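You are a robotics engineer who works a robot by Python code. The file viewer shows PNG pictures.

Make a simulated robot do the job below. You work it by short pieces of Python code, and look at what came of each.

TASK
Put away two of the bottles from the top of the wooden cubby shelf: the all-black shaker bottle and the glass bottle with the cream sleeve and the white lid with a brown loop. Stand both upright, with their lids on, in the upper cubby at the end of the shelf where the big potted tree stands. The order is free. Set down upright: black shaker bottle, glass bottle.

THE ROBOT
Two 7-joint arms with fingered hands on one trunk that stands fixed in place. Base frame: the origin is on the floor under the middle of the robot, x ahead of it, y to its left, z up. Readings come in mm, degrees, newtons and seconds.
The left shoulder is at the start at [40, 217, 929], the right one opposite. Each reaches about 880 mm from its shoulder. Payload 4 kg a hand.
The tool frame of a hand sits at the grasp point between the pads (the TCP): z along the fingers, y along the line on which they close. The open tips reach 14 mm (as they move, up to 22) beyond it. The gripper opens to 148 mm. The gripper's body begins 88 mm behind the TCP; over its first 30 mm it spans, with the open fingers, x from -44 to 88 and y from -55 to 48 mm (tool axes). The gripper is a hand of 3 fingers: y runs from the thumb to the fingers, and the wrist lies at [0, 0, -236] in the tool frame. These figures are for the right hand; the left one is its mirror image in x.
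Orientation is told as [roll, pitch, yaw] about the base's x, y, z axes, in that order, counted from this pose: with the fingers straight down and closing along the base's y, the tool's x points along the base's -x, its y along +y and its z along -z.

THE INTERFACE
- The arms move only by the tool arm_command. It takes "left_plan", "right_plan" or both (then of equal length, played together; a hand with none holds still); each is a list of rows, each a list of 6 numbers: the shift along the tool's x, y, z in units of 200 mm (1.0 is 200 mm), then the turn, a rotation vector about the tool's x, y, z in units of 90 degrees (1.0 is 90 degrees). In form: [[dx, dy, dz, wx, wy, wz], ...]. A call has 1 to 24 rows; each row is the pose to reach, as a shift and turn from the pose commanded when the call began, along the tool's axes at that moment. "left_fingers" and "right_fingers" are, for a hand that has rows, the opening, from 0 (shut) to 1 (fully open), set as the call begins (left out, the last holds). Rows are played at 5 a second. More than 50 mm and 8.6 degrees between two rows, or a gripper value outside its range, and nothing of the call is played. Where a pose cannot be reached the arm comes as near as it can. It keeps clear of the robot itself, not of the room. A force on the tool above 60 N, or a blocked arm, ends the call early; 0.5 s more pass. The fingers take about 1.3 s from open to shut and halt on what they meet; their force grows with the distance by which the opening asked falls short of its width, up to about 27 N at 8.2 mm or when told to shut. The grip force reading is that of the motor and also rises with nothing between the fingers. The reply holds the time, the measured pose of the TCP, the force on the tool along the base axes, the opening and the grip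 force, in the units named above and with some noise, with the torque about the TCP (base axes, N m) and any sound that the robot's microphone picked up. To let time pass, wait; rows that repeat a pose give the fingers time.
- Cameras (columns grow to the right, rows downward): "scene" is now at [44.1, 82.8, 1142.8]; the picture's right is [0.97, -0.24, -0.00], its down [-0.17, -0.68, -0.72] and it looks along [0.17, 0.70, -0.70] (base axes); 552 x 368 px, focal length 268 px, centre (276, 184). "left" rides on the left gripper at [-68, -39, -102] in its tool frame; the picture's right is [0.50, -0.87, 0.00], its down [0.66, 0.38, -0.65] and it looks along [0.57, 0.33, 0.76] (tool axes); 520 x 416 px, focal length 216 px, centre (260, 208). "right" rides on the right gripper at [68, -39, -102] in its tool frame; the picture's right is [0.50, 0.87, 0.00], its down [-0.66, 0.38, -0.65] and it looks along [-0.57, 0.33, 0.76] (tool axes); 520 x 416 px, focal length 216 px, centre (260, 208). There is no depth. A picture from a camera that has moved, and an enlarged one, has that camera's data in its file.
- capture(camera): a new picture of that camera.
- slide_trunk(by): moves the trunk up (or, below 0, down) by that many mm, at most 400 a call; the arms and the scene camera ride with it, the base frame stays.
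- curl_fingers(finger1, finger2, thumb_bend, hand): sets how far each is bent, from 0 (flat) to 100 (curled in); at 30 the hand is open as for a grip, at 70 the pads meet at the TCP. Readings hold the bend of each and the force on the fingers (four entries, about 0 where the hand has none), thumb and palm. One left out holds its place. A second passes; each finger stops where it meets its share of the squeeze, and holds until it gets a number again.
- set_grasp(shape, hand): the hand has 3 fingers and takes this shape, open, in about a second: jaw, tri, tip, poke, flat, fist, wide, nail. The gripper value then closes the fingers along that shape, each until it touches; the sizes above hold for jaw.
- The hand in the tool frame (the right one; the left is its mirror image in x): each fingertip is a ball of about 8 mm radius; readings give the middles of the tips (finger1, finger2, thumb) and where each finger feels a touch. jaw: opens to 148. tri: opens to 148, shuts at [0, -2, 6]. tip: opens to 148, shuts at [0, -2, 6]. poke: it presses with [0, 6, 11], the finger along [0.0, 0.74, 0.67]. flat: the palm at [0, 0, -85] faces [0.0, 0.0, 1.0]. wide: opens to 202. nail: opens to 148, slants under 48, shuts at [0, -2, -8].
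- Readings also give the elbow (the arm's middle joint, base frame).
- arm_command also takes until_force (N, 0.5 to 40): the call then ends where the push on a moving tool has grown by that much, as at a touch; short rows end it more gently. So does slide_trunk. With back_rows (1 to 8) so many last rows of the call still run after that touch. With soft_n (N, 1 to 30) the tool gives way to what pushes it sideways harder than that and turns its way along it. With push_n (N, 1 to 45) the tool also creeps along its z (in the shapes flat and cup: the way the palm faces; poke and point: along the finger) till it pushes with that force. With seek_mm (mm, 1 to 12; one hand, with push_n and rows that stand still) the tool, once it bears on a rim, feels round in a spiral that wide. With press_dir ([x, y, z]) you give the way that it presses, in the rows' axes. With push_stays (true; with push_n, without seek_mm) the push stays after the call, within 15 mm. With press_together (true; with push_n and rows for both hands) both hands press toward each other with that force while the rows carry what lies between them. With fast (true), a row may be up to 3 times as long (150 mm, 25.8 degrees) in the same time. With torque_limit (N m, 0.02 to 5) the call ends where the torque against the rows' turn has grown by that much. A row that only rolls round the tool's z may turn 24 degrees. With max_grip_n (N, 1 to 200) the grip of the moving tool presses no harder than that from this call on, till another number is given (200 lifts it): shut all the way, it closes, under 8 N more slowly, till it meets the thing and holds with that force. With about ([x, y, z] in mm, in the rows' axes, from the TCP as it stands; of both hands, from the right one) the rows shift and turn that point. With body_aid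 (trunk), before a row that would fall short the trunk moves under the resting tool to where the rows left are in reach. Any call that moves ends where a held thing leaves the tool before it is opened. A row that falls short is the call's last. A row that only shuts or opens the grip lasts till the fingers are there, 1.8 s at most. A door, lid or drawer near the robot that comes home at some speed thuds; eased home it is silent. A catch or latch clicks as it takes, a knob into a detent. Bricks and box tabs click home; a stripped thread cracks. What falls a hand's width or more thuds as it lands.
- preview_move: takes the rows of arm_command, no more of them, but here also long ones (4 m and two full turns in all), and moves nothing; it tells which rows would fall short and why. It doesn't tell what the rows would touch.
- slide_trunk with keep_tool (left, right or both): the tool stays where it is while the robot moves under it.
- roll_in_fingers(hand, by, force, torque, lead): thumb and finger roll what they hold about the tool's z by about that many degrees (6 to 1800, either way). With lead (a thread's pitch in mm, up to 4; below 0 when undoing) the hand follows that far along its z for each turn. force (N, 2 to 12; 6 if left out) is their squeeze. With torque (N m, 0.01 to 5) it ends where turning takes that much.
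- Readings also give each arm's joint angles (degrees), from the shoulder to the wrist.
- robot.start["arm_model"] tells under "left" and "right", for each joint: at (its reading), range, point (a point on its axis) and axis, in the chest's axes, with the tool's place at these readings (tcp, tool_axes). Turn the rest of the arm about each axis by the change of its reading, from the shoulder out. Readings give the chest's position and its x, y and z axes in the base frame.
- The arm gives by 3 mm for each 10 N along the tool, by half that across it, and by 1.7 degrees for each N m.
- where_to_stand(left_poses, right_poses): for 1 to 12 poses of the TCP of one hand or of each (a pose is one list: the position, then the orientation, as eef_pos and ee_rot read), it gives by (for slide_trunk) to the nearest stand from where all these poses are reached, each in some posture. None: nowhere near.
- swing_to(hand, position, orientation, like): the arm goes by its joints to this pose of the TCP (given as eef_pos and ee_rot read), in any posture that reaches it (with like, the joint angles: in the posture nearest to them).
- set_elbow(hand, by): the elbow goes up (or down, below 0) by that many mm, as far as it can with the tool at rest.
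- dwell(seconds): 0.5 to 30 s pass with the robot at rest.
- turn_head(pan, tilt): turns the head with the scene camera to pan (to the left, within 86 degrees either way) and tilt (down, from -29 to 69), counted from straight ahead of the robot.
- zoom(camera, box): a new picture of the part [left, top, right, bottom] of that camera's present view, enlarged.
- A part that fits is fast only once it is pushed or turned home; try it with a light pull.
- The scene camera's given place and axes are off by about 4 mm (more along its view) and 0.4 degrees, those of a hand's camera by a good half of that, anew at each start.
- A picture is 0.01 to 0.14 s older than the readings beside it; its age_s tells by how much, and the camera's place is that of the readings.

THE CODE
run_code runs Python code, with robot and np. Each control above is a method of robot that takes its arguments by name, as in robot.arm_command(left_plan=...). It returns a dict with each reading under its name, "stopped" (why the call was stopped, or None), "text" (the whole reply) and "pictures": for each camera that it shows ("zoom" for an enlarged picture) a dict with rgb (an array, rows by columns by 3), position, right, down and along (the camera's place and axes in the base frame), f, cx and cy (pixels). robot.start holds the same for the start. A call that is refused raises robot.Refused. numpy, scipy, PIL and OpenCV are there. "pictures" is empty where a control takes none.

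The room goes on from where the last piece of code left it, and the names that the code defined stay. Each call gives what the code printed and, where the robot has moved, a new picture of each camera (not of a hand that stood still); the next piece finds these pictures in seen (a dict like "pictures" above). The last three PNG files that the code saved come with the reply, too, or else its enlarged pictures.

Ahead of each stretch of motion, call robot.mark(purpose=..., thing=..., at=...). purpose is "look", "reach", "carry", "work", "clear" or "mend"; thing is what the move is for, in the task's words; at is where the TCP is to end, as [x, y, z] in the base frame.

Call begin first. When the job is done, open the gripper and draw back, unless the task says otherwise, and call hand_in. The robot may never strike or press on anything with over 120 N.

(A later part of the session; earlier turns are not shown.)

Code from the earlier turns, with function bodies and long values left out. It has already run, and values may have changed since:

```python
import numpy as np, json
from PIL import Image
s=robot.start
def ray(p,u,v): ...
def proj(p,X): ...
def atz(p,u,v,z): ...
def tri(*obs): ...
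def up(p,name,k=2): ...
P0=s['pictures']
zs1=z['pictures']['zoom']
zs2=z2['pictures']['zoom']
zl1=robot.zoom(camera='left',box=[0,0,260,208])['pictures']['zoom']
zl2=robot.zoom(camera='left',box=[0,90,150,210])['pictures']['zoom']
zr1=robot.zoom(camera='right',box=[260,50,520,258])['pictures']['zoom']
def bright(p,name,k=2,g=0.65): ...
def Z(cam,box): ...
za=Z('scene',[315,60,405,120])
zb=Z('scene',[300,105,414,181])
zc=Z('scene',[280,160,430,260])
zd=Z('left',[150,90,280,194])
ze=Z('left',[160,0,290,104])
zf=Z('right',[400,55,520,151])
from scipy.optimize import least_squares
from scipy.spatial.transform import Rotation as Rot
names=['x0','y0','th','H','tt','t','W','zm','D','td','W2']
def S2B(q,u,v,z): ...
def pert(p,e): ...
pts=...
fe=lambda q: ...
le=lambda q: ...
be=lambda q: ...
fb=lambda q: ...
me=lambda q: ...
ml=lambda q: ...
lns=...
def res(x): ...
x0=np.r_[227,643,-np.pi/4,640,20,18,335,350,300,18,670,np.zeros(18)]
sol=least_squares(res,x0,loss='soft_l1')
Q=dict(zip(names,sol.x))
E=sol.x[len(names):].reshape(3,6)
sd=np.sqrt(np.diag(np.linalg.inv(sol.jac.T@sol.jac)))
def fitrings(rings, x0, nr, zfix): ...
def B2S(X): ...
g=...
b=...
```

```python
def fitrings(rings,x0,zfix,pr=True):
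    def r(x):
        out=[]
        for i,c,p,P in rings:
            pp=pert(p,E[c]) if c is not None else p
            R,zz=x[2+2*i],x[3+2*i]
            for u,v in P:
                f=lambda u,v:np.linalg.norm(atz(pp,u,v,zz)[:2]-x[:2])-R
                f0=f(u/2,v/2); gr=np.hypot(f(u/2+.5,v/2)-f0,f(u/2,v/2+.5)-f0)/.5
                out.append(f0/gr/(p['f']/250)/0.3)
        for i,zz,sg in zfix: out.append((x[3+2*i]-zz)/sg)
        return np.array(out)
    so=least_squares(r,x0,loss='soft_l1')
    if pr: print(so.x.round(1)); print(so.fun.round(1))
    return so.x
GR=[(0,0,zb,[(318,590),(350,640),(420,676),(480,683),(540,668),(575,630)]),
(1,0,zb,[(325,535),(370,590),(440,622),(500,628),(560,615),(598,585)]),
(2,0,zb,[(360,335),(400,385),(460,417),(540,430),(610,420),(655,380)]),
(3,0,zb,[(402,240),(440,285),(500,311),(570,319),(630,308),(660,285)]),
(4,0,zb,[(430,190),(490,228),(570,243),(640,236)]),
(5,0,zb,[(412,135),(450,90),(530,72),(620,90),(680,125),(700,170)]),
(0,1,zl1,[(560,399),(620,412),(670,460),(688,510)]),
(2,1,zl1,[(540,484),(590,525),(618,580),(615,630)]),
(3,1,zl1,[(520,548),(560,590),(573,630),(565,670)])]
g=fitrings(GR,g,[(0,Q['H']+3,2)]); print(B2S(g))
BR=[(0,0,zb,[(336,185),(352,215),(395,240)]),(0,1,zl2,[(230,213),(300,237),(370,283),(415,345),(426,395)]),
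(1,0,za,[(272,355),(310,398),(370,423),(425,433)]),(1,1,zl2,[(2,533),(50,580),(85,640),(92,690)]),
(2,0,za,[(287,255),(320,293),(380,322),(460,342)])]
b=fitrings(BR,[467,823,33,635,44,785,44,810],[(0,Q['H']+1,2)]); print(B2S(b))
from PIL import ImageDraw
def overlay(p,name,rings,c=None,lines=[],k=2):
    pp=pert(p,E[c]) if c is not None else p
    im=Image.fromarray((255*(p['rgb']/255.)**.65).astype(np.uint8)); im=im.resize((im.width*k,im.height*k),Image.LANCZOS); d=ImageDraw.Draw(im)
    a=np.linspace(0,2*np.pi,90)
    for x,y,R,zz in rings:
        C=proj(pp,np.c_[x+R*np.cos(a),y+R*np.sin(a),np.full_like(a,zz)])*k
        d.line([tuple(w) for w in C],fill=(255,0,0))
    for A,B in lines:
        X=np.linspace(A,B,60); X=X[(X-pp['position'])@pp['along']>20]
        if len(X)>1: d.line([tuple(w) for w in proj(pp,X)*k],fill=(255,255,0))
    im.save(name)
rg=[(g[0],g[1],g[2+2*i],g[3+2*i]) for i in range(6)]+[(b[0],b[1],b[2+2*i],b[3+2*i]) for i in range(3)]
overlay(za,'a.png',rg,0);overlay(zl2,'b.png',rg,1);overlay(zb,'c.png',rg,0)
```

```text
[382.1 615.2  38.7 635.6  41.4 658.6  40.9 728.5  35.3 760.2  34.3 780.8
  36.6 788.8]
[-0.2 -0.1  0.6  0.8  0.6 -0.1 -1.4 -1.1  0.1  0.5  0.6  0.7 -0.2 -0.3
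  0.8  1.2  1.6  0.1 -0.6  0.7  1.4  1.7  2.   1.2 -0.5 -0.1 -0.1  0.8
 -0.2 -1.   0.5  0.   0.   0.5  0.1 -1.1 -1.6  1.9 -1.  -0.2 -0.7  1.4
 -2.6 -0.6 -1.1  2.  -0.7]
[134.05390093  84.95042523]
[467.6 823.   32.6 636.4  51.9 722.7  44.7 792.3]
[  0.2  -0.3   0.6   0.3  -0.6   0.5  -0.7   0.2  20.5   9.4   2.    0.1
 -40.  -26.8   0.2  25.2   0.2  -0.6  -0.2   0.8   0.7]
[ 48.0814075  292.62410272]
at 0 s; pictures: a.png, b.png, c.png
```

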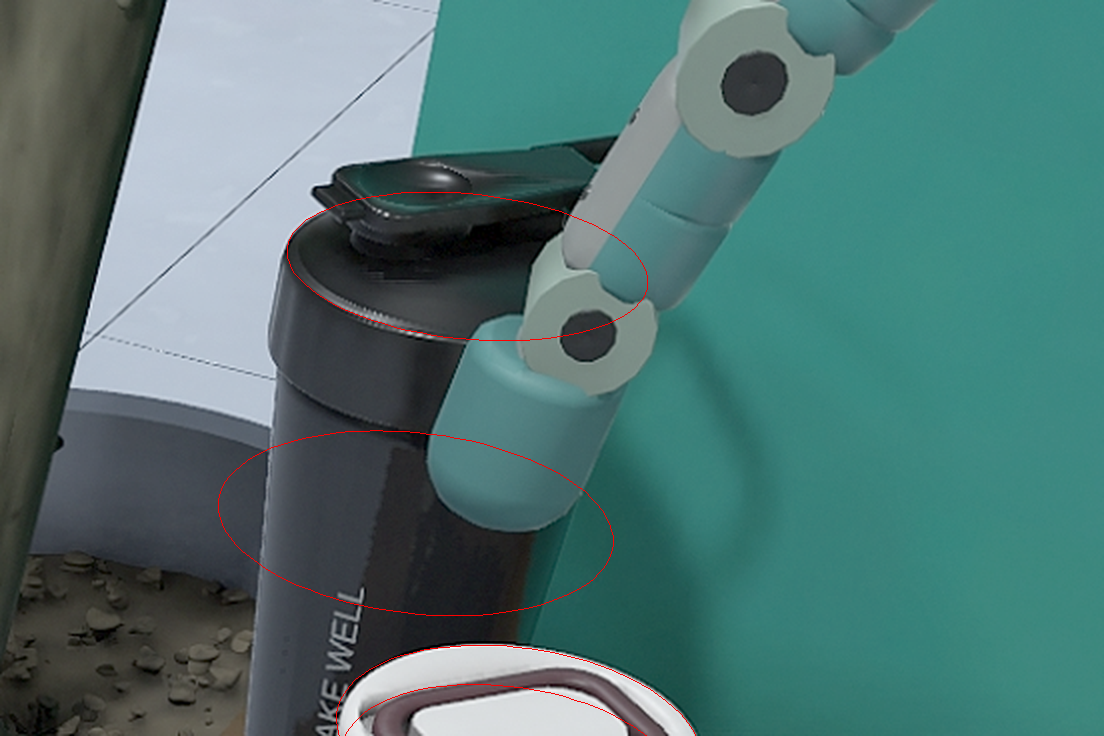

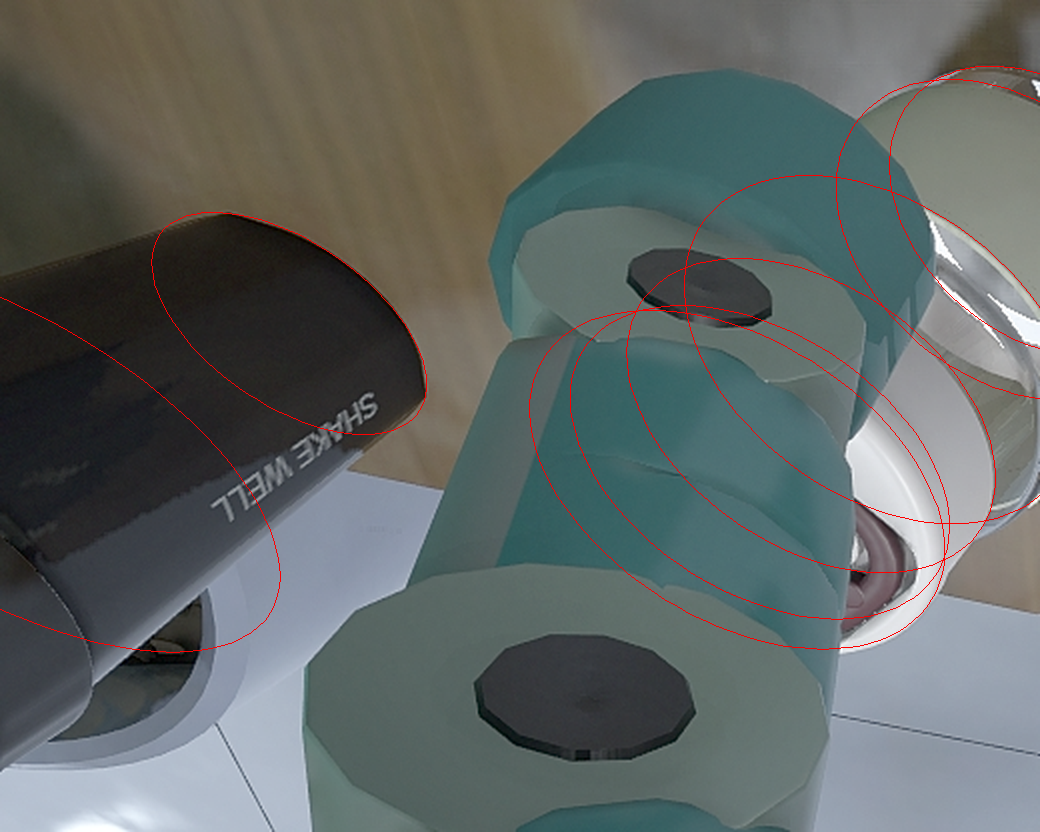

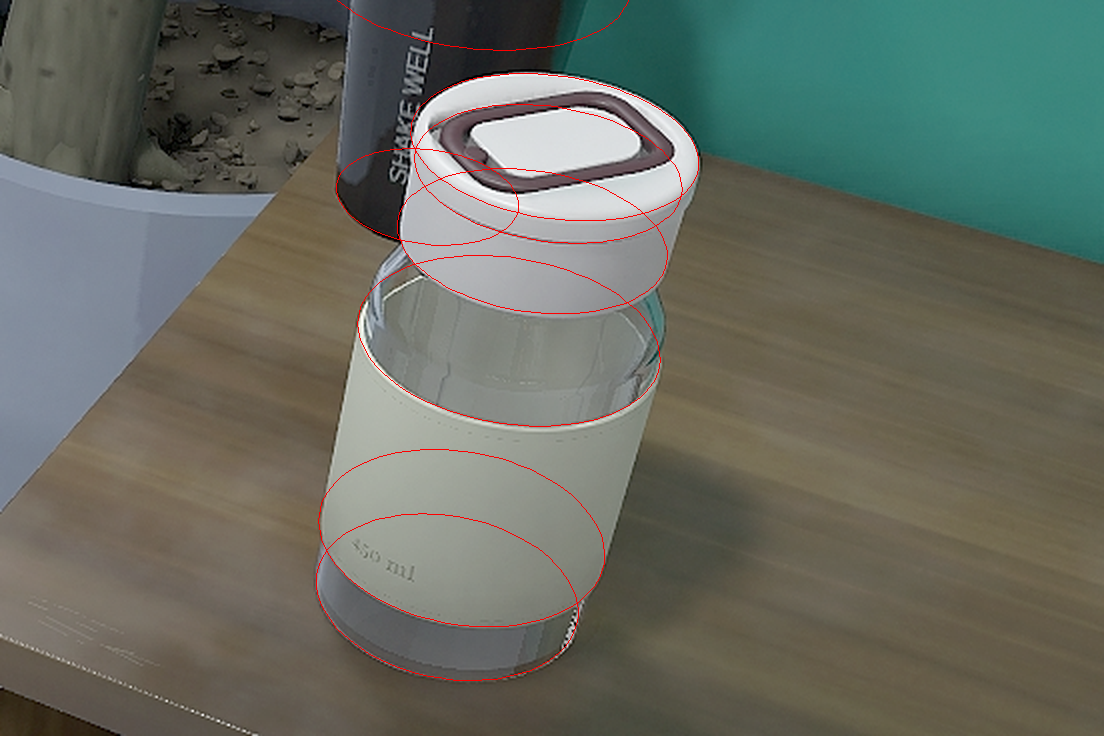

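```python
b=fitrings(BR,[467.6,823,32.6,636,45,767,44.7,792],[(0,Q['H']+1,2)]); print(B2S(b))
zt=Z('scene',[230,0,410,120]); zt2=Z('left',[0,160,130,340]); zt3=Z('right',[0,230,230,416])
bright(zt,'a.png');bright(zt2,'b.png');bright(zt3,'c.png')
for zz in (300,350,400,450): print(zz,[B2S(atz(zs1,u/2,v/2,zz)).round() for u,v in [(246,265),(400,192),(400,352),(350,310)]],[B2S(atz(zl2,u/2,v/2,zz)).round() for u,v in [(213,620),(130,745)]])
```

```text
[467.8 824.   32.7 635.7  45.3 767.4  44.4 791.8]
[-0.1 -0.6  0.3  0.2 -0.6  0.7 -0.5  0.4 -0.3  0.4  0.4  0.  -0.2  0.4
 -0.8  0.4  0.2 -0.7 -0.2  0.9  0.3]
[ 47.54709697 293.4629564 ]
300 [array([-501.,  838.]), array([-412., 1154.]), array([-223.,  744.]), array([-323.,  804.])] [array([-395.,  705.]), array([-516.,  795.])]
350 [array([-455.,  757.]), array([-372., 1054.]), array([-194.,  668.]), array([-288.,  724.])] [array([-347.,  653.]), array([-460.,  737.])]
400 [array([-409.,  676.]), array([-331.,  954.]), array([-165.,  593.]), array([-252.,  645.])] [array([-299.,  601.]), array([-404.,  679.])]
450 [array([-364.,  595.]), array([-291.,  854.]), array([-135.,  517.]), array([-217.,  566.])] [array([-251.,  548.]), array([-349.,  620.])]
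at 0 s; pictures: a.png, b.png, c.png
```

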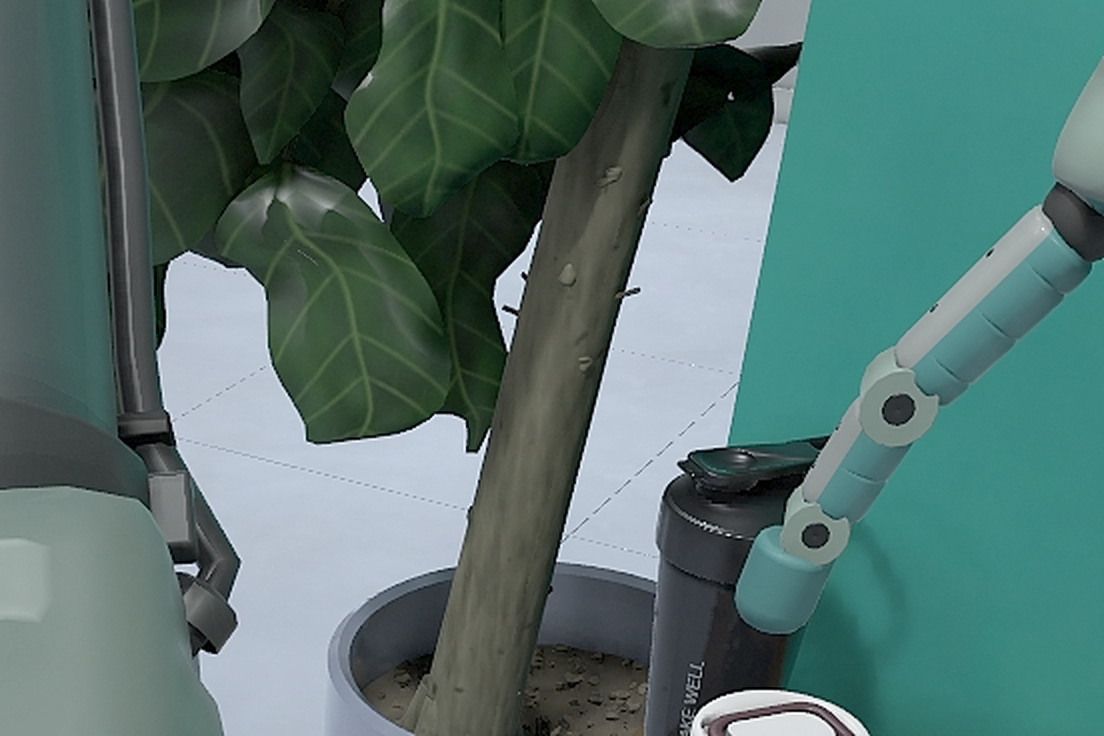

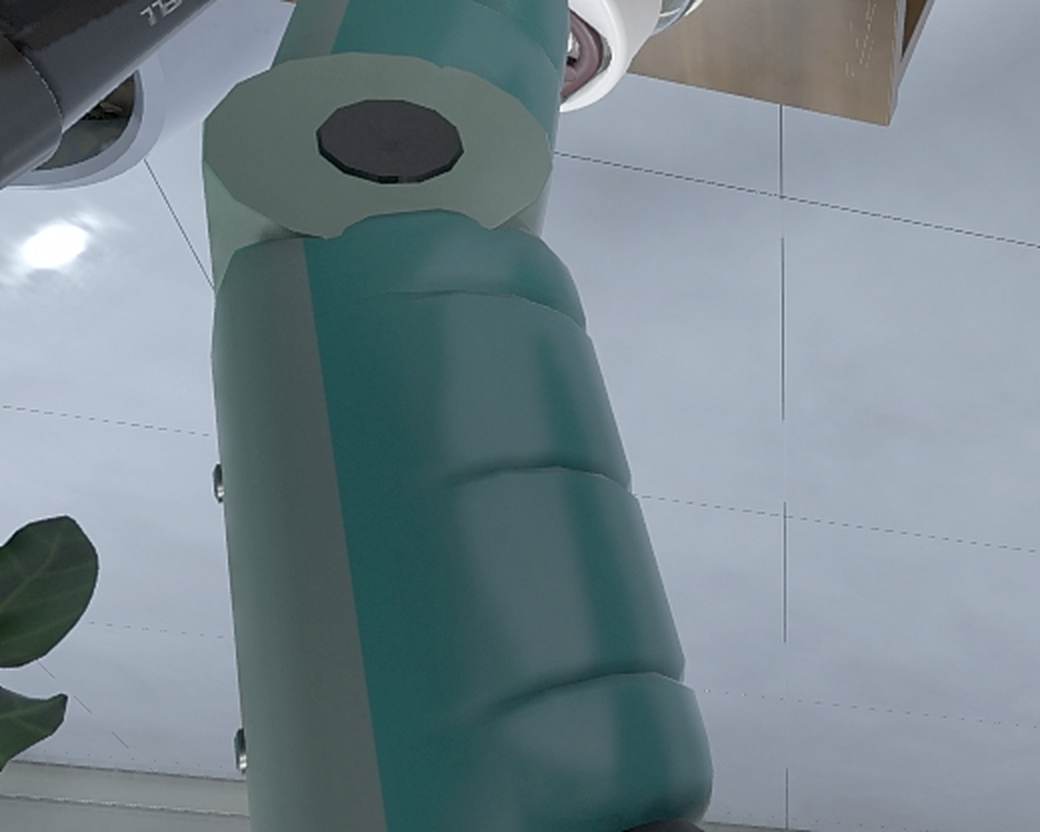

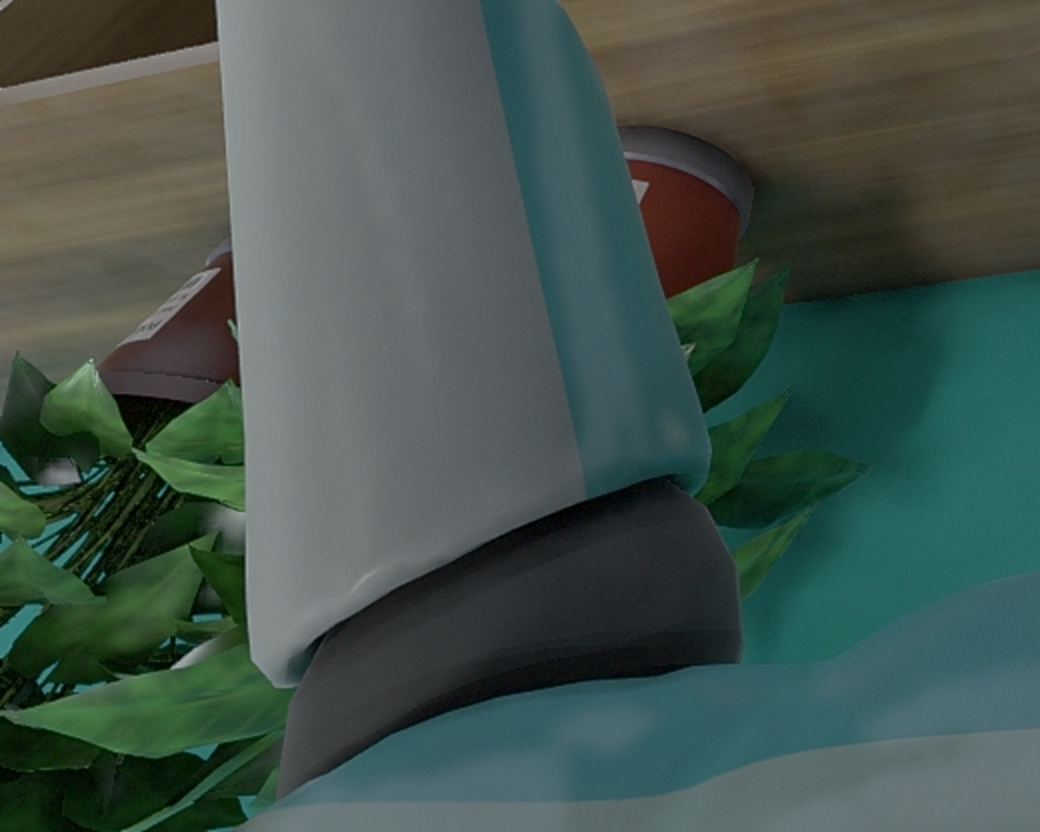

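```python
print('leaf',B2S(tri((zt,154,221),(zt2,33,258))[0]),tri((zt,154,221),(zt2,33,258)))
R0=np.array([[-1,0,0],[0,1,0],[0,0,-1.]])
def rpy2R(e): return Rot.from_euler('xyz',e,degrees=True).as_matrix()@R0
def R2rpy(R): return Rot.from_matrix(R@R0.T).as_euler('xyz',degrees=True)
def side(yaw,pitch=0):
    return Rot.from_euler('z',yaw,degrees=True).as_matrix()@Rot.from_euler('y',-90+pitch,degrees=True).as_matrix()@R0
AM=s['arm_model']['left']
def fk(qd,chest):
    R=np.eye(3);t=np.zeros(3);P=[]
    for i in range(7):
        p=np.array(AM['point'][i]);a=np.array(AM['axis'][i]);a=a/np.linalg.norm(a)
        P.append(R@p+t)
        Ri=Rot.from_rotvec(a*np.radians(qd[i]-AM['at'][i])).as_matrix()
        t=t+R@(p-Ri@p);R=R@Ri
    C=np.array(chest['chest axes']).T; o=np.array(chest['chest position'])
    return C@(R@np.array(AM['tcp'])+t)+o, C@R@np.array(AM['tool_axes']).T, [C@p+o for p in P]
print(fk(AM['at'],s)[:2])
def rowsfor(p0,Ra,poses):
    return [list(Ra.T@(np.array(p)-p0)/200)+list(Rot.from_matrix(Ra.T@R).as_rotvec()/(np.pi/2)) for p,R in poses]
pc=np.array(s['left_eef_pos']);Rc=rpy2R(s['left_ee_rot'])
H=Q['H'];ZM=Q['zm']
def SB(u,v,z): return S2B(Q,u,v,z)
def tcp_for(c,yaw,z,cy=-16,cz=0):
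    R=side(yaw); return np.array([c[0],c[1],z])-R@np.array([0,cy,cz]),R
for yaw in (45,30,15,60):
    pg,Rg=tcp_for(g,yaw,H+90)
    L=[(pg-Rg[:,2]*110+[0,0,20],Rg),(pg,Rg),(pg+[0,0,25],Rg),tcp_for(SB(160,-75,0),yaw,H+115),tcp_for(SB(230,-75,0),45,ZM+115),tcp_for(SB(240,100,0),45,ZM+115)]
    r=robot.preview_move(left_plan=rowsfor(pc,Rc,L)); print(yaw,r['text'])
```

```text
leaf [-248.35225373  357.50959378] (array([ 303.3, 1078.1,  753.5]), [13.9, 13.9])
(array([330.53708, 402.78187, 953.7643 ]), array([[-1.00002232, -0.00218884,  0.00279876],
       [-0.00221216,  1.00000517,  0.00120256],
       [-0.00279658,  0.00120648, -1.00002893]]))
45 left hand would fall short: row 1, 2, 3, 4, 5, 6 (row 1: joint 4 at its end (1 is at the shoulder); short by 156.0 mm and 60.0 degrees; another posture of the arm reaches the last pose; with body_aid the robot looks for a place from which the rows are in reach)
left fingertips at the last pose, as now bent (base frame): [[432.0, 596.0, 547.0], [432.0, 596.0, 405.0], [519.0, 509.0, 476.0]]
30 left hand would fall short: row 1, 2, 3, 4, 5, 6 (row 1: joint 4 at its end (1 is at the shoulder); short by 154.0 mm and 53.0 degrees; another posture of the arm reaches the last pose; with body_aid the robot looks for a place from which the rows are in reach)
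left fingertips at the last pose, as now bent (base frame): [[432.0, 596.0, 547.0], [432.0, 596.0, 405.0], [519.0, 509.0, 476.0]]
15 left hand would fall short: row 5, 6 (row 5: the arm would meet the robot's body; short by 273.0 mm and 32.0 degrees; another posture of the arm reaches the last pose; with body_aid the robot looks for a place from which the rows are in reach)
left fingertips at the last pose, as now bent (base frame): [[432.0, 596.0, 547.0], [432.0, 596.0, 405.0], [519.0, 509.0, 476.0]]
60 left hand would fall short: row 1, 2, 3, 4, 5, 6 (row 1: joint 4 at its end (1 is at the shoulder); short by 150.0 mm and 64.0 degrees; another posture of the arm reaches the last pose; with body_aid the robot looks for a place from which the rows are in reach)
left fingertips at the last pose, as now bent (base frame): [[432.0, 596.0, 547.0], [432.0, 596.0, 405.0], [519.0, 509.0, 476.0]]
at 0 s; pictures: scene
```

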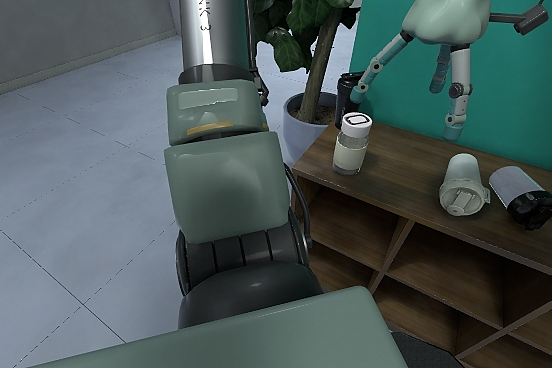

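```python
LO=np.array(AM['range'])[:,0];HI=np.array(AM['range'])[:,1]
AX=np.array(AM['axis']);AX/=np.linalg.norm(AX,axis=1)[:,None];PT=np.array(AM['point']);AT=np.array(AM['at'])
def rod(a,t):
    K=np.array([[0,-a[2],a[1]],[a[2],0,-a[0]],[-a[1],a[0],0]]);return np.eye(3)+np.sin(t)*K+(1-np.cos(t))*K@K
CH=np.array(s['chest axes']).T; CO=np.array(s['chest position'])+np.array([3,0,-3])
def fkj(q,dz=0):
    R=CH.copy();t=CO+[0,0,dz];P=[];A=[]
    for i in range(7):
        P.append(R@PT[i]+t);A.append(R@AX[i])
        Ri=rod(AX[i],np.radians(q[i]-AT[i]));t=t+R@(PT[i]-Ri@PT[i]);R=R@Ri
    p=R@np.array(AM['tcp'])+t;Rt=R@np.array(AM['tool_axes']).T
    P=np.array(P);A=np.array(A)
    J=np.r_[np.cross(A,p-P).T/200,A.T]
    return p,Rt,P,J
def ik(p,R,q,dz=0,n=60):
    q=np.array(q,float)
    for _ in range(n):
        pp,Rt,P,J=fkj(q,dz)
        e=np.r_[(p-pp)/200,Rot.from_matrix(R@Rt.T).as_rotvec()]
        if np.linalg.norm(e)<1e-3: return q,P,True
        free=np.ones(7,bool)
        for _ in range(3):
            Jf=J*free; dq=np.degrees(Jf.T@np.linalg.solve(Jf@Jf.T+1e-3*np.eye(6),e))
            m=np.abs(dq).max(); dq*=min(1,20/m)
            bad=((q+dq<LO)&(q<=LO+1e-6))|((q+dq>HI)&(q>=HI-1e-6))
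            if not bad.any(): break
            free&=~bad
        q=np.clip(q+dq,LO,HI)
    return q,P,False
rng=np.random.default_rng(0)
def explore(p,R,dz=0,N=60):
    out=[]
    for _ in range(N):
        q,P,ok=ik(p,R,rng.uniform(LO,HI),dz)
        if ok: out.append((q,P))
    out.sort(key=lambda o:(np.sign(o[0][5]),o[1][3][2]))
    last=None
    for q,P in out:
        if last is None or np.abs(q-last).max()>20:
            print('  q',q.round(),'elbow',P[3].round(),'wrist',P[5].round(),'marg',np.minimum(q-LO,HI-q).min().round()); last=q
np.set_printoptions(suppress=True,linewidth=200)
for nm,(p,R) in dict(glass15=tcp_for(g,15,H+90),glass45=tcp_for(g,45,H+90),black45=tcp_for(b,45,H+90),cubby45=tcp_for(SB(240,100,0),45,ZM+90),front45=tcp_for(SB(230,-70,0),45,ZM+110)).items():
    print(nm,p.round());explore(p,R)
```

```text
[204. 460. 724.] marg 18.0
  q [ 19.  -4.  72. 126.  48. -61.  64.] elbow [174. 220. 584.] wrist [204. 460. 724.] marg 18.0
  q [-17.  22.  38. 126.  -2. -48. 142.] elbow [-33. 374. 604.] wrist [204. 460. 724.] marg 18.0
  q [ 30.  -7.  82. 126.  55. -70.  54.] elbow [228. 206. 610.] wrist [204. 460. 724.] marg 16.0
  q [-28.  36.  29. 126. -13. -57. 172.] elbow [-68. 445. 661.] wrist [204. 460. 724.] marg 0.0
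  q [ -40.   55.   21.  126.  -16.  -74. -156.] elbow [-66. 522. 754.] wrist [204. 460. 724.] marg 16.0
  q [  88.   15.  136.  126.   71. -132.   13.] elbow [389. 334. 892.] wrist [204. 460. 724.] marg 11.0
  q [ 100.   97. -147.  126.   -2. -105. -112.] elbow [ 23. 583. 897.] wrist [204. 460. 724.] marg 0.0
  q [  37.   93.  -89.  126.    2. -110. -103.] elbow [ 49. 584. 920.] wrist [204. 460. 724.] marg 18.0
  q [  -6.   95.  -48.  126.    5. -114.  -98.] elbow [ 64. 584. 931.] wrist [204. 460. 724.] marg 18.0
  q [ 165.   85.  140.  126.    6. -115.  -96.] elbow [ 69. 584. 935.] wrist [204. 460. 724.] marg 5.0
  q [ -22.   96.  -34.  126.    7. -116.  -94.] elbow [ 75. 583. 939.] wrist [204. 460. 724.] marg 18.0
  q [ 157.   84.  147.  126.    7. -116.  -94.] elbow [ 76. 583. 940.] wrist [204. 460. 724.] marg 0.0
  q [ -48.  107.  -19.  126.   19. -127.  -75.] elbow [136. 570. 971.] wrist [204. 460. 724.] marg 18.0
  q [-11.  16.  43. 126. 164.  46. -80.] elbow [ -4. 337. 583.] wrist [204. 460. 724.] marg 0.0
  q [  23.   -5.   76.  126. -164.   64. -155.] elbow [196. 213. 594.] wrist [204. 460. 724.] marg 0.0
  q [-35.  46.  25. 126. 128.  66. -26.] elbow [-73. 489. 710.] wrist [204. 460. 724.] marg 18.0
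  q [-54.  72.  18. 126. 115.  92.  -5.] elbow [-25. 568. 841.] wrist [204. 460. 724.] marg 12.0
  q [ 82.  10. 131. 126. 164. 124. 111.] elbow [393. 302. 856.] wrist [204. 460. 724.] marg 0.0
  q [ 100.   97. -147.  126.  112.  105.    2.] elbow [ 23. 583. 897.] wrist [204. 460. 724.] marg 0.0
  q [ 35.  93. -86. 126. 111. 111.   6.] elbow [ 50. 584. 921.] wrist [204. 460. 724.] marg 18.0
  q [-15.  95. -40. 126. 110. 115.   8.] elbow [ 69. 584. 935.] wrist [204. 460. 724.] marg 18.0
  q [164.  85. 140. 126. 110. 115.   8.] elbow [ 70. 583. 935.] wrist [204. 460. 724.] marg 6.0
black45 [457. 835. 724.]
  q [ 31.  27.  68.  74.  52. -41.  44.] elbow [213. 407. 663.] wrist [290. 669. 724.] marg 50.0
  q [ 10.  39.  44.  74.  31. -21.  90.] elbow [111. 463. 663.] wrist [290. 669. 724.] marg 62.0
  q [ -2.  51.  28.  74. -12. -19. 156.] elbow [ 60. 510. 706.] wrist [290. 669. 724.] marg 16.0
  q [ 53.  23.  93.  74.  51. -61.  19.] elbow [301. 390. 731.] wrist [290. 669. 724.] marg 46.0
  q [  -8.   59.   19.   74.  -27.  -25. -172.] elbow [ 45. 535. 743.] wrist [290. 669. 724.] marg 0.0
  q [ 57.  24.  97.  74.  49. -65.  15.] elbow [313. 391. 749.] wrist [290. 669. 724.] marg 47.0
  q [ -13.   66.    9.   74.  -32.  -32. -150.] elbow [ 41. 555. 782.] wrist [290. 669. 724.] marg 22.0
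  q [ 70.  27. 112.  74.  44. -73.   2.] elbow [335. 406. 809.] wrist [290. 669. 724.] marg 35.0
  q [ -13.   77.   -7.   74.  -30.  -43. -128.] elbow [ 53. 573. 837.] wrist [290. 669. 724.] marg 44.0
  q [ 76.  29. 118.  74.  40. -77.  -5.] elbow [337. 418. 838.] wrist [290. 669. 724.] marg 29.0
  q [   0.   83.  -31.   74.  -27.  -50. -116.] elbow [ 69. 579. 870.] wrist [290. 668. 724.] marg 56.0
  q [  75.   86. -117.   74.  -22.  -56. -104.] elbow [ 91. 580. 899.] wrist [290. 669. 724.] marg 30.0
  q [  97.   84. -143.   74.  -20.  -59. -100.] elbow [101. 580. 909.] wrist [290. 669. 724.] marg 4.0
  q [-66. 102.   9.  74. -14. -65. -89.] elbow [130. 574. 933.] wrist [290. 669. 724.] marg 0.0
  q [ 97.  44. 143.  74.  22. -82. -34.] elbow [296. 484. 933.] wrist [290. 669. 724.] marg 4.0
  q [-66. 113.  -9.  74.  -4. -73. -72.] elbow [182. 556. 956.] wrist [290. 669. 724.] marg 0.0
  q [  21.   31.   57.   74. -148.   32. -138.] elbow [167. 428. 653.] wrist [290. 669. 724.] marg 16.0
  q [  11.   37.   46.   74. -156.   23. -107.] elbow [119. 457. 660.] wrist [290. 669. 724.] marg 8.0
  q [  36.   25.   74.   74. -151.   46. -167.] elbow [238. 399. 674.] wrist [290. 669. 724.] marg 5.0
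  q [-14.  75.  -2.  74. 128.  41.  26.] elbow [ 49. 570. 824.] wrist [290. 669. 724.] marg 36.0
  q [  1.  84. -33.  74. 127.  50.  38.] elbow [ 69. 579. 871.] wrist [290. 669. 724.] marg 37.0
  q [ 53.  86. -93.  74. 128.  55.  44.] elbow [ 85. 581. 893.] wrist [290. 669. 724.] marg 36.0
  q [ 91.  39. 136.  74. 161.  82. 108.] elbow [316. 463. 911.] wrist [290. 669. 724.] marg 3.0
  q [ 100.   84. -147.   74.  129.   59.   49.] elbow [103. 579. 911.] wrist [290. 669. 724.] marg 0.0
  q [ 95.  42. 140.  74. 157.  82. 103.] elbow [305. 475. 925.] wrist [290. 669. 724.] marg 7.0
  q [-66. 102.   9.  74. 131.  65.  56.] elbow [130. 574. 933.] wrist [290. 669. 724.] marg 0.0
cubby45 [456. 562. 449.]
  q [   2.    3.   33.   69. -139.  -25. -115.] elbow [ 78. 254. 564.] wrist [290. 396. 449.] marg 25.0
  q [  -2.   10.   20.   69. -112.  -33. -128.] elbow [ 61. 289. 567.] wrist [290. 396. 449.] marg 33.0
  q [ 19. -10.  73.  69. 127. -33. -46.] elbow [168. 184. 584.] wrist [290. 396. 449.] marg 13.0
  q [  -2.   30.  -17.   69.  -63.  -64. -126.] elbow [ 59. 394. 606.] wrist [290. 396. 449.] marg 46.0
  q [ 30. -11.  96.  69. 107. -51. -34.] elbow [224. 178. 611.] wrist [290. 396. 449.] marg 12.0
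  q [   5.   41.  -44.   69.  -40.  -83. -114.] elbow [ 92. 442. 640.] wrist [290. 396. 449.] marg 58.0
  q [ 46.  -5. 129.  69.  91. -77. -30.] elbow [294. 213. 660.] wrist [290. 396. 449.] marg 18.0
  q [  53.   37. -146.   69.   38. -120.  -57.] elbow [267. 427. 725.] wrist [290. 396. 449.] marg 1.0
  q [ 3.  1. 37. 69. 18. 23. 61.] elbow [ 86. 243. 564.] wrist [290. 396. 449.] marg 24.0
  q [ 14.  -8.  63.  69. -53.  27. 110.] elbow [144. 194. 575.] wrist [290. 396. 449.] marg 15.0
  q [ 20. -10.  76.  69. -74.  35. 118.] elbow [175. 182. 586.] wrist [290. 396. 449.] marg 13.0
  q [-4. 24. -6. 69. 76. 55. 21.] elbow [ 51. 366. 591.] wrist [290. 396. 449.] marg 47.0
  q [  3.  39. -38.  69.  90.  79.  18.] elbow [ 83. 434. 633.] wrist [290. 396. 449.] marg 62.0
  q [  50.   -1.  139.   69. -143.   85.  101.] elbow [310. 234. 676.] wrist [290. 396. 449.] marg 8.0
  q [  38.   46. -111.   69.  115.  113.   27.] elbow [202. 463. 705.] wrist [290. 396. 449.] marg 36.0
  q [  50.   40. -139.   69.  131.  120.   37.] elbow [254. 438. 723.] wrist [290. 396. 449.] marg 8.0
front45 [329. 449. 469.]
  q [ -20.  -14.   31.   96. -141.  -24. -117.] elbow [-52. 143. 581.] wrist [163. 282. 469.] marg 9.0
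  q [ -26.    4.    7.   96.  -93.  -48. -138.] elbow [-88. 246. 586.] wrist [163. 282. 469.] marg 27.0
  q [ -25.   21.  -14.   97.  -67.  -75. -133.] elbow [-74. 344. 603.] wrist [163. 282. 469.] marg 39.0
  q [ 163.  144.  143.   97.  -43. -102. -119.] elbow [-22. 419. 627.] wrist [163. 282. 469.] marg 3.0
  q [ -14.   39.  -43.   97.  -37. -108. -115.] elbow [ -7. 431. 633.] wrist [163. 282. 469.] marg 47.0
  q [ 170.  138.  130.   97.  -30. -115. -110.] elbow [ 12. 444. 640.] wrist [163. 282. 469.] marg 0.0
  q [  -8.   43.  -53.   97.  -27. -118. -108.] elbow [ 19. 448. 642.] wrist [163. 282. 469.] marg 46.0
  q [   5.   47.  -76.   96.   -4. -138.  -88.] elbow [ 76. 467. 660.] wrist [163. 282. 469.] marg 26.0
  q [  47.  -16.  146.   97.  106. -107.   -6.] elbow [288. 132. 668.] wrist [163. 282. 469.] marg 1.0
  q [  18.   48.  -96.   96.   24. -159.  -63.] elbow [125. 469. 673.] wrist [163. 282. 469.] marg 5.0
  q [-13. -22.  45.  96. -18.  21.  90.] elbow [-13.  99. 585.] wrist [163. 282. 469.] marg 1.0
  q [-17.  36. -36.  97.  74. 101.  -3.] elbow [-25. 417. 626.] wrist [163. 282. 469.] marg 47.0
  q [ -5.  44. -58.  97.  73. 122.  -8.] elbow [ 32. 454. 647.] wrist [163. 282. 469.] marg 42.0
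  q [  48.  -16.  147.   97. -143.  108.  105.] elbow [290. 135. 669.] wrist [163. 282. 469.] marg 0.0
  q [ 21.  48. -99.  96.  63. 164. -25.] elbow [133. 469. 675.] wrist [163. 282. 469.] marg 0.0
at 0 s; pictures: none, as the robot has not moved
```

```python
from scipy.spatial.transform import Slerp
def dense(L,step=25,ang=5):
    out=[]
    for (p0,Ra),(p1,Rb) in zip(L[:-1],L[1:]):
        w=Rot.from_matrix(Ra.T@Rb).as_rotvec(); n=int(max(1,np.ceil(max(np.linalg.norm(p1-p0)/step,np.degrees(np.linalg.norm(w))/ang))))
        for i in range(1,n+1): out.append((p0+(p1-p0)*i/n,Ra@Rot.from_rotvec(w*i/n).as_matrix()))
    return out
def sim(L,q,dz=0,pr=True):
    for A,B in zip(L[:-1],L[1:]):
        allok=True
        for p,R in dense([A,B]):
            q,P,ok=ik(p,R,q,dz); allok&=ok
        if pr: print('   ',allok,p.round(),'q',q.round(),'elb',P[3].round(),'wr',P[5].round())
    return q
def prev(L,p0=None,R0_=None):
    r=robot.preview_move(left_plan=rowsfor(pc if p0 is None else p0,Rc if R0_ is None else R0_,L)); return r['text'].split('\n')[0]
for yaw in (10,20,30):
    pg,Rg=tcp_for(g,yaw,H+90)
    L=[(np.array([330,520,900.]),side(yaw*.7,35)),(pg-Rg[:,2]*110+[0,0,30],Rg),(pg,Rg),(pg+[0,0,20],Rg),tcp_for(SB(134,-65,0),yaw,H+110),tcp_for(SB(170,-65,0),yaw,H-30),tcp_for(SB(200,-65,0),30,ZM+115),tcp_for(SB(240,110,0),38,ZM+110)]
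    print(yaw,prev(L)); sim([(pc,Rc)]+L,AT)
```

```text
10 left hand would fall short: row 6, 7, 8 (row 6: joint 2, 3 at its end (1 is at the shoulder); short by 68.0 mm and 0.0 degrees; another posture of the arm reaches the last pose; with body_aid the robot looks for a place from which the rows are in reach)
    True [330. 520. 900.] q [  79.  124.  -60.  135. -109.   58.  -77.] elb [-132.  537.  975.] wr [ 138.  496. 1035.]
    True [271. 612. 754.] q [  98.  136. -126.  117. -111.  -27.  -77.] elb [-199.  488.  874.] wr [ 39. 571. 754.]
    True [379. 631. 724.] q [ 123.  126. -138.  107. -104.  -15.  -93.] elb [-114.  524.  800.] wr [147. 590. 724.]
    True [379. 631. 744.] q [ 122.  127. -134.  109. -102.  -11.  -96.] elb [-118.  522.  801.] wr [147. 590. 744.]
    True [273. 525. 744.] q [ 110.  147. -132.  133.  -92.  -13. -114.] elb [-226.  436.  808.] wr [ 41. 484. 744.]
    False [299. 499. 604.] q [ 124.  147. -147.  117. -158.  -12.  -59.] elb [-191.  431.  741.] wr [ 64. 496. 647.]
    False [315. 476. 474.] q [ 127.  147. -147.  120. -164.   19.  -64.] elb [-178.  431.  726.] wr [ 87. 486. 659.]
    False [465. 571. 469.] q [ 160.  147. -147.  103. -164.   41.  -85.] elb [-36. 431. 639.] wr [220. 540. 661.]
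20 left hand would fall short: row 6 (row 6: the arm would meet the robot's body; short by 127.0 mm and 0.0 degrees; another posture of the arm reaches the last pose; with body_aid the robot looks for a place from which the rows are in reach)
    True [330. 520. 900.] q [  75.  123.  -56.  139. -120.   62.  -64.] elb [-125.  538.  988.] wr [ 143.  473. 1035.]
    False [273. 593. 754.] q [ 117.  147. -123.  127. -164.    5.  -47.] elb [-210.  438.  778.] wr [ 54. 530. 768.]
    False [377. 630. 724.] q [ 142.  142. -136.  115. -164.   13.  -61.] elb [-108.  460.  696.] wr [155. 550. 724.]
    True [377. 630. 744.] q [ 141.  140. -134.  117. -164.   16.  -61.] elb [-109.  467.  705.] wr [155. 550. 744.]
    False [271. 524. 744.] q [ 114.  147. -125.  136. -164.   12.  -50.] elb [-217.  438.  791.] wr [ 58. 488. 780.]
    False [296. 499. 604.] q [ 126.  147. -147.  117. -164.   -6.  -56.] elb [-184.  431.  733.] wr [ 74. 495. 649.]
    False [315. 476. 474.] q [ 127.  147. -147.  120. -164.   19.  -64.] elb [-178.  431.  726.] wr [ 87. 486. 659.]
    False [465. 571. 469.] q [ 160.  147. -147.  103. -164.   41.  -85.] elb [-36. 431. 639.] wr [220. 540. 661.]
30 left hand would fall short: row 2, 3, 4, 5, 6, 7, 8 (row 2: joint 4 at its end (1 is at the shoulder); short by 151.0 mm and 34.0 degrees; another posture of the arm reaches the last pose; with body_aid the robot looks for a place from which the rows are in reach)
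    True [330. 520. 900.] q [  70.  122.  -52.  142. -129.   68.  -51.] elb [-113.  540. 1005.] wr [ 150.  451. 1035.]
    False [279. 574. 754.] q [ 122.  147. -121.  135. -164.   27.  -56.] elb [-196.  439.  758.] wr [ 74. 501. 795.]
    False [374. 629. 724.] q [ 149.  147. -134.  118. -164.   26.  -73.] elb [-89. 435. 663.] wr [162. 533. 733.]
    False [374. 629. 744.] q [ 151.  147. -132.  121. -164.   31.  -76.] elb [-84. 436. 660.] wr [163. 529. 751.]
    False [268. 523. 744.] q [ 118.  147. -121.  142. -164.   32.  -56.] elb [-208.  439.  776.] wr [ 68. 470. 809.]
    False [294. 497. 604.] q [ 126.  147. -146.  120. -164.    2.  -58.] elb [-182.  431.  731.] wr [ 81. 491. 661.]
    False [315. 476. 474.] q [ 127.  147. -147.  120. -164.   19.  -64.] elb [-178.  431.  726.] wr [ 87. 486. 659.]
    False [465. 571. 469.] q [ 160.  147. -147.  103. -164.   41.  -85.] elb [-36. 431. 639.] wr [220. 540. 661.]
at 0 s; pictures: scene
```

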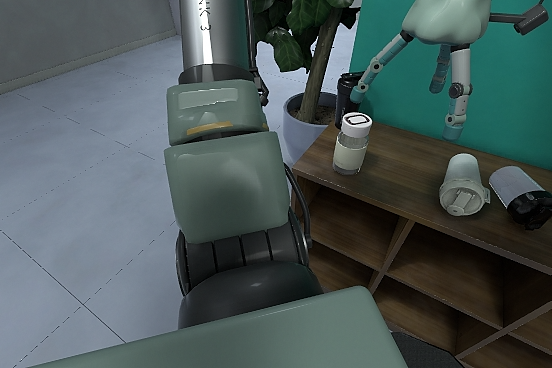

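```python
# hand as spheres (left hand, tool frame): centre, radius
HS=[((71,41,6),11),((-71,41,6),11),((0,-82,6),11),((71,41,-22),12),((-71,41,-22),12),((0,-82,-22),12),((50,29,-52),14),((-50,29,-52),14),((0,-58,-52),14),
    ((0,0,-115),50),((-68,-39,-110),25),((0,0,-170),45),((0,0,-236),55)]
HC=np.array([h[0] for h in HS],float);HR=np.array([h[1] for h in HS],float)
def dbox(X,lo,hi): return np.linalg.norm(np.maximum(np.maximum(lo-X,X-hi),0),axis=-1)
def toS(X):
    X=np.atleast_2d(X); return np.c_[np.array([B2S(x) for x in X]),X[:,2]]
def dcyl(X,c,R,z0,z1):
    dr=np.linalg.norm(X[:,:2]-np.array(c[:2]),axis=1)-R; dz=np.maximum(z0-X[:,2],X[:,2]-z1)
    return np.where(dz>0,np.hypot(np.maximum(dr,0),dz),dr)
def clear(p,R,P=None):
    X=p+HC@R.T; r=HR
    if P is not None:
        X=np.r_[X,np.linspace(P[3],P[5],6)]; r=np.r_[HR,np.full(6,60.)]
    return dict(shelf=(dbox(toS(X),np.array([0,0,0]),np.array([2000,380,H]))-r).min(),glass=(dcyl(X,g,41.5,H,H+156)-r).min(),black=(dcyl(X,b,46,H,H+190)-r).min())
def swing(q0,q1,n=12):
    for t in np.linspace(0,1,n+1):
        q=q0+(q1-q0)*t;p,R,P,J=fkj(q)
        print('   %.2f'%t,p.round(),'z',R[:,2].round(2),'elb',P[3].round(),'wr',P[5].round(),{k:round(v) for k,v in clear(p,R,P).items()})
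for yaw in (20,):
    pg,Rg=tcp_for(g,yaw,H+90); pp=pg-Rg[:,2]*120+[0,0,40]
    for seed in ([-15,75,-30,122,0,-90,-105],[-15,75,-30,122,110,90,5],[-20,60,0,122,-20,-60,-130]):
        q1,P,ok=ik(pp,Rg,seed); print(yaw,pp.round(),ok,q1.round()); swing(AT,q1)
```

```text
20 [264. 589. 764.] True [ -25.  114.  -75.  131.  -15. -138.  -50.]
   0.00 [334. 403. 951.] z [ 0.  0. -1.] elb [  65.  481. 1181.] wr [ 333.  402. 1186.] {'shelf': 301, 'glass': 192, 'black': 349}
   0.08 [374. 415. 902.] z [ 0.12 -0.05 -0.99] elb [  75.  491. 1169.] wr [ 345.  428. 1136.] {'shelf': 253, 'glass': 154, 'black': 322}
   0.17 [409. 423. 857.] z [ 0.25 -0.12 -0.96] elb [  84.  500. 1157.] wr [ 349.  451. 1083.] {'shelf': 190, 'glass': 112, 'black': 306}
   0.25 [436. 431. 818.] z [ 0.39 -0.17 -0.9 ] elb [  92.  509. 1145.] wr [ 344.  471. 1031.] {'shelf': 136, 'glass': 95, 'black': 288}
   0.33 [456. 443. 786.] z [ 0.53 -0.2  -0.83] elb [  98.  517. 1131.] wr [332. 489. 981.] {'shelf': 90, 'glass': 87, 'black': 269}
   0.42 [467. 462. 761.] z [ 0.66 -0.17 -0.73] elb [ 103.  525. 1118.] wr [311. 503. 933.] {'shelf': 56, 'glass': 57, 'black': 243}
   0.50 [466. 488. 742.] z [ 0.77 -0.11 -0.63] elb [ 106.  532. 1105.] wr [284. 514. 890.] {'shelf': 30, 'glass': 27, 'black': 211}
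   0.58 [453. 520. 730.] z [ 0.86 -0.01 -0.52] elb [ 108.  539. 1091.] wr [251. 521. 852.] {'shelf': 12, 'glass': 7, 'black': 178}
   0.67 [427. 552. 725.] z [ 0.91  0.11 -0.4 ] elb [ 109.  545. 1078.] wr [213. 525. 820.] {'shelf': 3, 'glass': -34, 'black': 148}
   0.75 [391. 580. 727.] z [ 0.93  0.23 -0.29] elb [ 108.  551. 1066.] wr [172. 525. 795.] {'shelf': 3, 'glass': -27, 'black': 135}
   0.83 [349. 597. 735.] z [ 0.93  0.32 -0.18] elb [ 107.  556. 1054.] wr [129. 523. 777.] {'shelf': 11, 'glass': -4, 'black': 150}
   0.92 [305. 601. 749.] z [ 0.93  0.36 -0.08] elb [ 104.  560. 1042.] wr [ 85. 517. 767.] {'shelf': 28, 'glass': 37, 'black': 185}
   1.00 [264. 589. 764.] z [0.94 0.34 0.  ] elb [ 101.  564. 1031.] wr [ 42. 508. 764.] {'shelf': 48, 'glass': 75, 'black': 231}
20 [264. 589. 764.] True [-26. 114. -74. 131.  59. 139.  24.]
   0.00 [334. 403. 951.] z [ 0.  0. -1.] elb [  65.  481. 1181.] wr [ 333.  402. 1186.] {'shelf': 301, 'glass': 192, 'black': 349}
   0.08 [288. 374. 913.] z [-0.24 -0.23 -0.94] elb [  76.  491. 1169.] wr [ 346.  427. 1135.] {'shelf': 247, 'glass': 164, 'black': 359}
   0.17 [249. 342. 899.] z [-0.43 -0.46 -0.78] elb [  85.  500. 1157.] wr [ 350.  450. 1083.] {'shelf': 246, 'glass': 188, 'black': 372}
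   0.25 [225. 312. 905.] z [-0.51 -0.67 -0.53] elb [  93.  508. 1145.] wr [ 345.  471. 1031.] {'shelf': 267, 'glass': 194, 'black': 328}
   0.33 [218. 291. 922.] z [-0.49 -0.84 -0.24] elb [  99.  517. 1131.] wr [333. 488. 980.] {'shelf': 251, 'glass': 152, 'black': 292}
   0.42 [229. 282. 942.] z [-0.35 -0.94  0.04] elb [ 105.  525. 1118.] wr [312. 502. 932.] {'shelf': 242, 'glass': 109, 'black': 270}
   0.50 [255. 289. 956.] z [-0.12 -0.95  0.29] elb [ 108.  532. 1105.] wr [285. 513. 889.] {'shelf': 201, 'glass': 80, 'black': 261}
   0.58 [289. 313. 957.] z [ 0.16 -0.88  0.45] elb [ 110.  539. 1091.] wr [252. 520. 851.] {'shelf': 169, 'glass': 74, 'black': 268}
   0.67 [321. 354. 941.] z [ 0.45 -0.72  0.52] elb [ 111.  545. 1078.] wr [214. 524. 819.] {'shelf': 149, 'glass': 92, 'black': 287}
   0.75 [341. 407. 908.] z [ 0.72 -0.5   0.49] elb [ 111.  550. 1065.] wr [173. 525. 794.] {'shelf': 144, 'glass': 115, 'black': 304}
   0.83 [342. 468. 863.] z [ 0.9  -0.23  0.37] elb [ 110.  556. 1053.] wr [129. 522. 776.] {'shelf': 154, 'glass': 37, 'black': 252}
   0.92 [316. 530. 811.] z [0.98 0.06 0.19] elb [ 107.  560. 1042.] wr [ 85. 517. 766.] {'shelf': 99, 'glass': 7, 'black': 219}
   1.00 [264. 589. 764.] z [0.94 0.34 0.  ] elb [ 104.  564. 1031.] wr [ 42. 509. 764.] {'shelf': 48, 'glass': 75, 'black': 231}
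20 [264. 589. 764.] True [ -66.   31.   55.  131.  -41.  -10. -163.]
   0.00 [334. 403. 951.] z [ 0.  0. -1.] elb [  65.  481. 1181.] wr [ 333.  402. 1186.] {'shelf': 301, 'glass': 192, 'black': 349}
   0.08 [362. 380. 906.] z [ 0.05 -0.17 -0.98] elb [  87.  515. 1137.] wr [ 349.  420. 1138.] {'shelf': 256, 'glass': 174, 'black': 372}
   0.17 [383. 353. 869.] z [ 0.11 -0.35 -0.93] elb [  99.  542. 1088.] wr [ 358.  436. 1088.] {'shelf': 210, 'glass': 163, 'black': 370}
   0.25 [399. 328. 842.] z [ 0.17 -0.52 -0.83] elb [ 102.  563. 1036.] wr [ 358.  451. 1038.] {'shelf': 173, 'glass': 167, 'black': 341}
   0.33 [412. 310. 825.] z [ 0.26 -0.66 -0.7 ] elb [ 93. 577. 983.] wr [350. 466. 990.] {'shelf': 149, 'glass': 167, 'black': 309}
   0.42 [422. 303. 816.] z [ 0.37 -0.75 -0.54] elb [ 75. 583. 931.] wr [334. 480. 944.] {'shelf': 133, 'glass': 125, 'black': 285}
   0.50 [430. 310. 810.] z [ 0.51 -0.77 -0.38] elb [ 46. 582. 884.] wr [310. 492. 901.] {'shelf': 118, 'glass': 90, 'black': 271}
   0.58 [433. 332. 806.] z [ 0.65 -0.72 -0.23] elb [  9. 573. 844.] wr [279. 502. 861.] {'shelf': 101, 'glass': 72, 'black': 269}
   0.67 [428. 370. 800.] z [ 0.79 -0.6  -0.11] elb [-34. 557. 812.] wr [241. 510. 827.] {'shelf': 83, 'glass': 79, 'black': 281}
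   0.75 [412. 419. 792.] z [ 0.91 -0.41 -0.03] elb [-81. 534. 790.] wr [197. 516. 800.] {'shelf': 68, 'glass': 75, 'black': 292}
   0.83 [380. 476. 780.] z [ 0.98 -0.18  0.01] elb [-131.  505.  779.] wr [148. 518. 779.] {'shelf': 57, 'glass': 56, 'black': 249}
   0.92 [331. 534. 770.] z [1.   0.08 0.01] elb [-179.  469.  779.] wr [ 96. 515. 767.] {'shelf': 49, 'glass': 14, 'black': 220}
   1.00 [264. 589. 764.] z [0.94 0.34 0.  ] elb [-224.  428.  789.] wr [ 42. 508. 764.] {'shelf': 48, 'glass': 75, 'black': 231}
at 0 s; pictures: none, as the robot has not moved
```

```python
def ik3(p,R,seed,q3,dz=0):
    q=np.array(seed,float);q[2]=q3;free=np.array([1,1,0,1,1,1,1.])
    for _ in range(80):
        pp,Rt,P,J=fkj(q,dz)
        e=np.r_[(p-pp)/200,Rot.from_matrix(R@Rt.T).as_rotvec()]
        if np.linalg.norm(e)<1e-3: return q,P,True
        Jf=J*free; dq=np.degrees(Jf.T@np.linalg.solve(Jf@Jf.T+1e-3*np.eye(6),e)); dq*=min(1,10/np.abs(dq).max())
        q=np.clip(q+dq,LO,HI)
    return q,P,False
def swingcost(q0,q1,n=16):
    ps=[];c=1e9
    for t in np.linspace(0,1,n+1):
        p,R,P,J=fkj(q0+(q1-q0)*t);ps.append(p);c=min(c,min(clear(p,R,P).values()))
    ps=np.array(ps);return c,np.linalg.norm(np.diff(ps,axis=0),axis=1).sum(),ps[:,2].min()-ps[-1,2]
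res_=[]
for yaw in (10,20,30):
  for back,dzp in((130,60),(130,120),(160,60),(160,120),(190,60),(130,170)):
    for lat in (0,-50):
      for pitch in (0,15):
        pg,Rg=tcp_for(g,yaw,H+90); pp=pg-Rg[:,2]*back+[0,0,dzp]+Rg[:,1]*lat; Rp=side(yaw,pitch)
        for q3 in (-20,10,30):
          for br,seed in (('A',[-40,65,0,128,-10,-90,-120]),('B',[-40,65,0,128,110,90,0])):
            q1,P,ok=ik3(pp,Rp,seed,q3)
            if ok and np.minimum(q1-LO,HI-q1).min()>5:
                c,l,sk=swingcost(AT,q1); res_.append((c,l,sk,yaw,back,dzp,lat,pitch,br,q1.round(),P[3].round()))
res_.sort(key=lambda r:-min(r[0],55)+r[1]*.05)
print(len(res_))
for r in res_[:30]: print(np.round(r[:3]),*r[3:])
```

```text
0
at 0 s; pictures: none, as the robot has not moved
```

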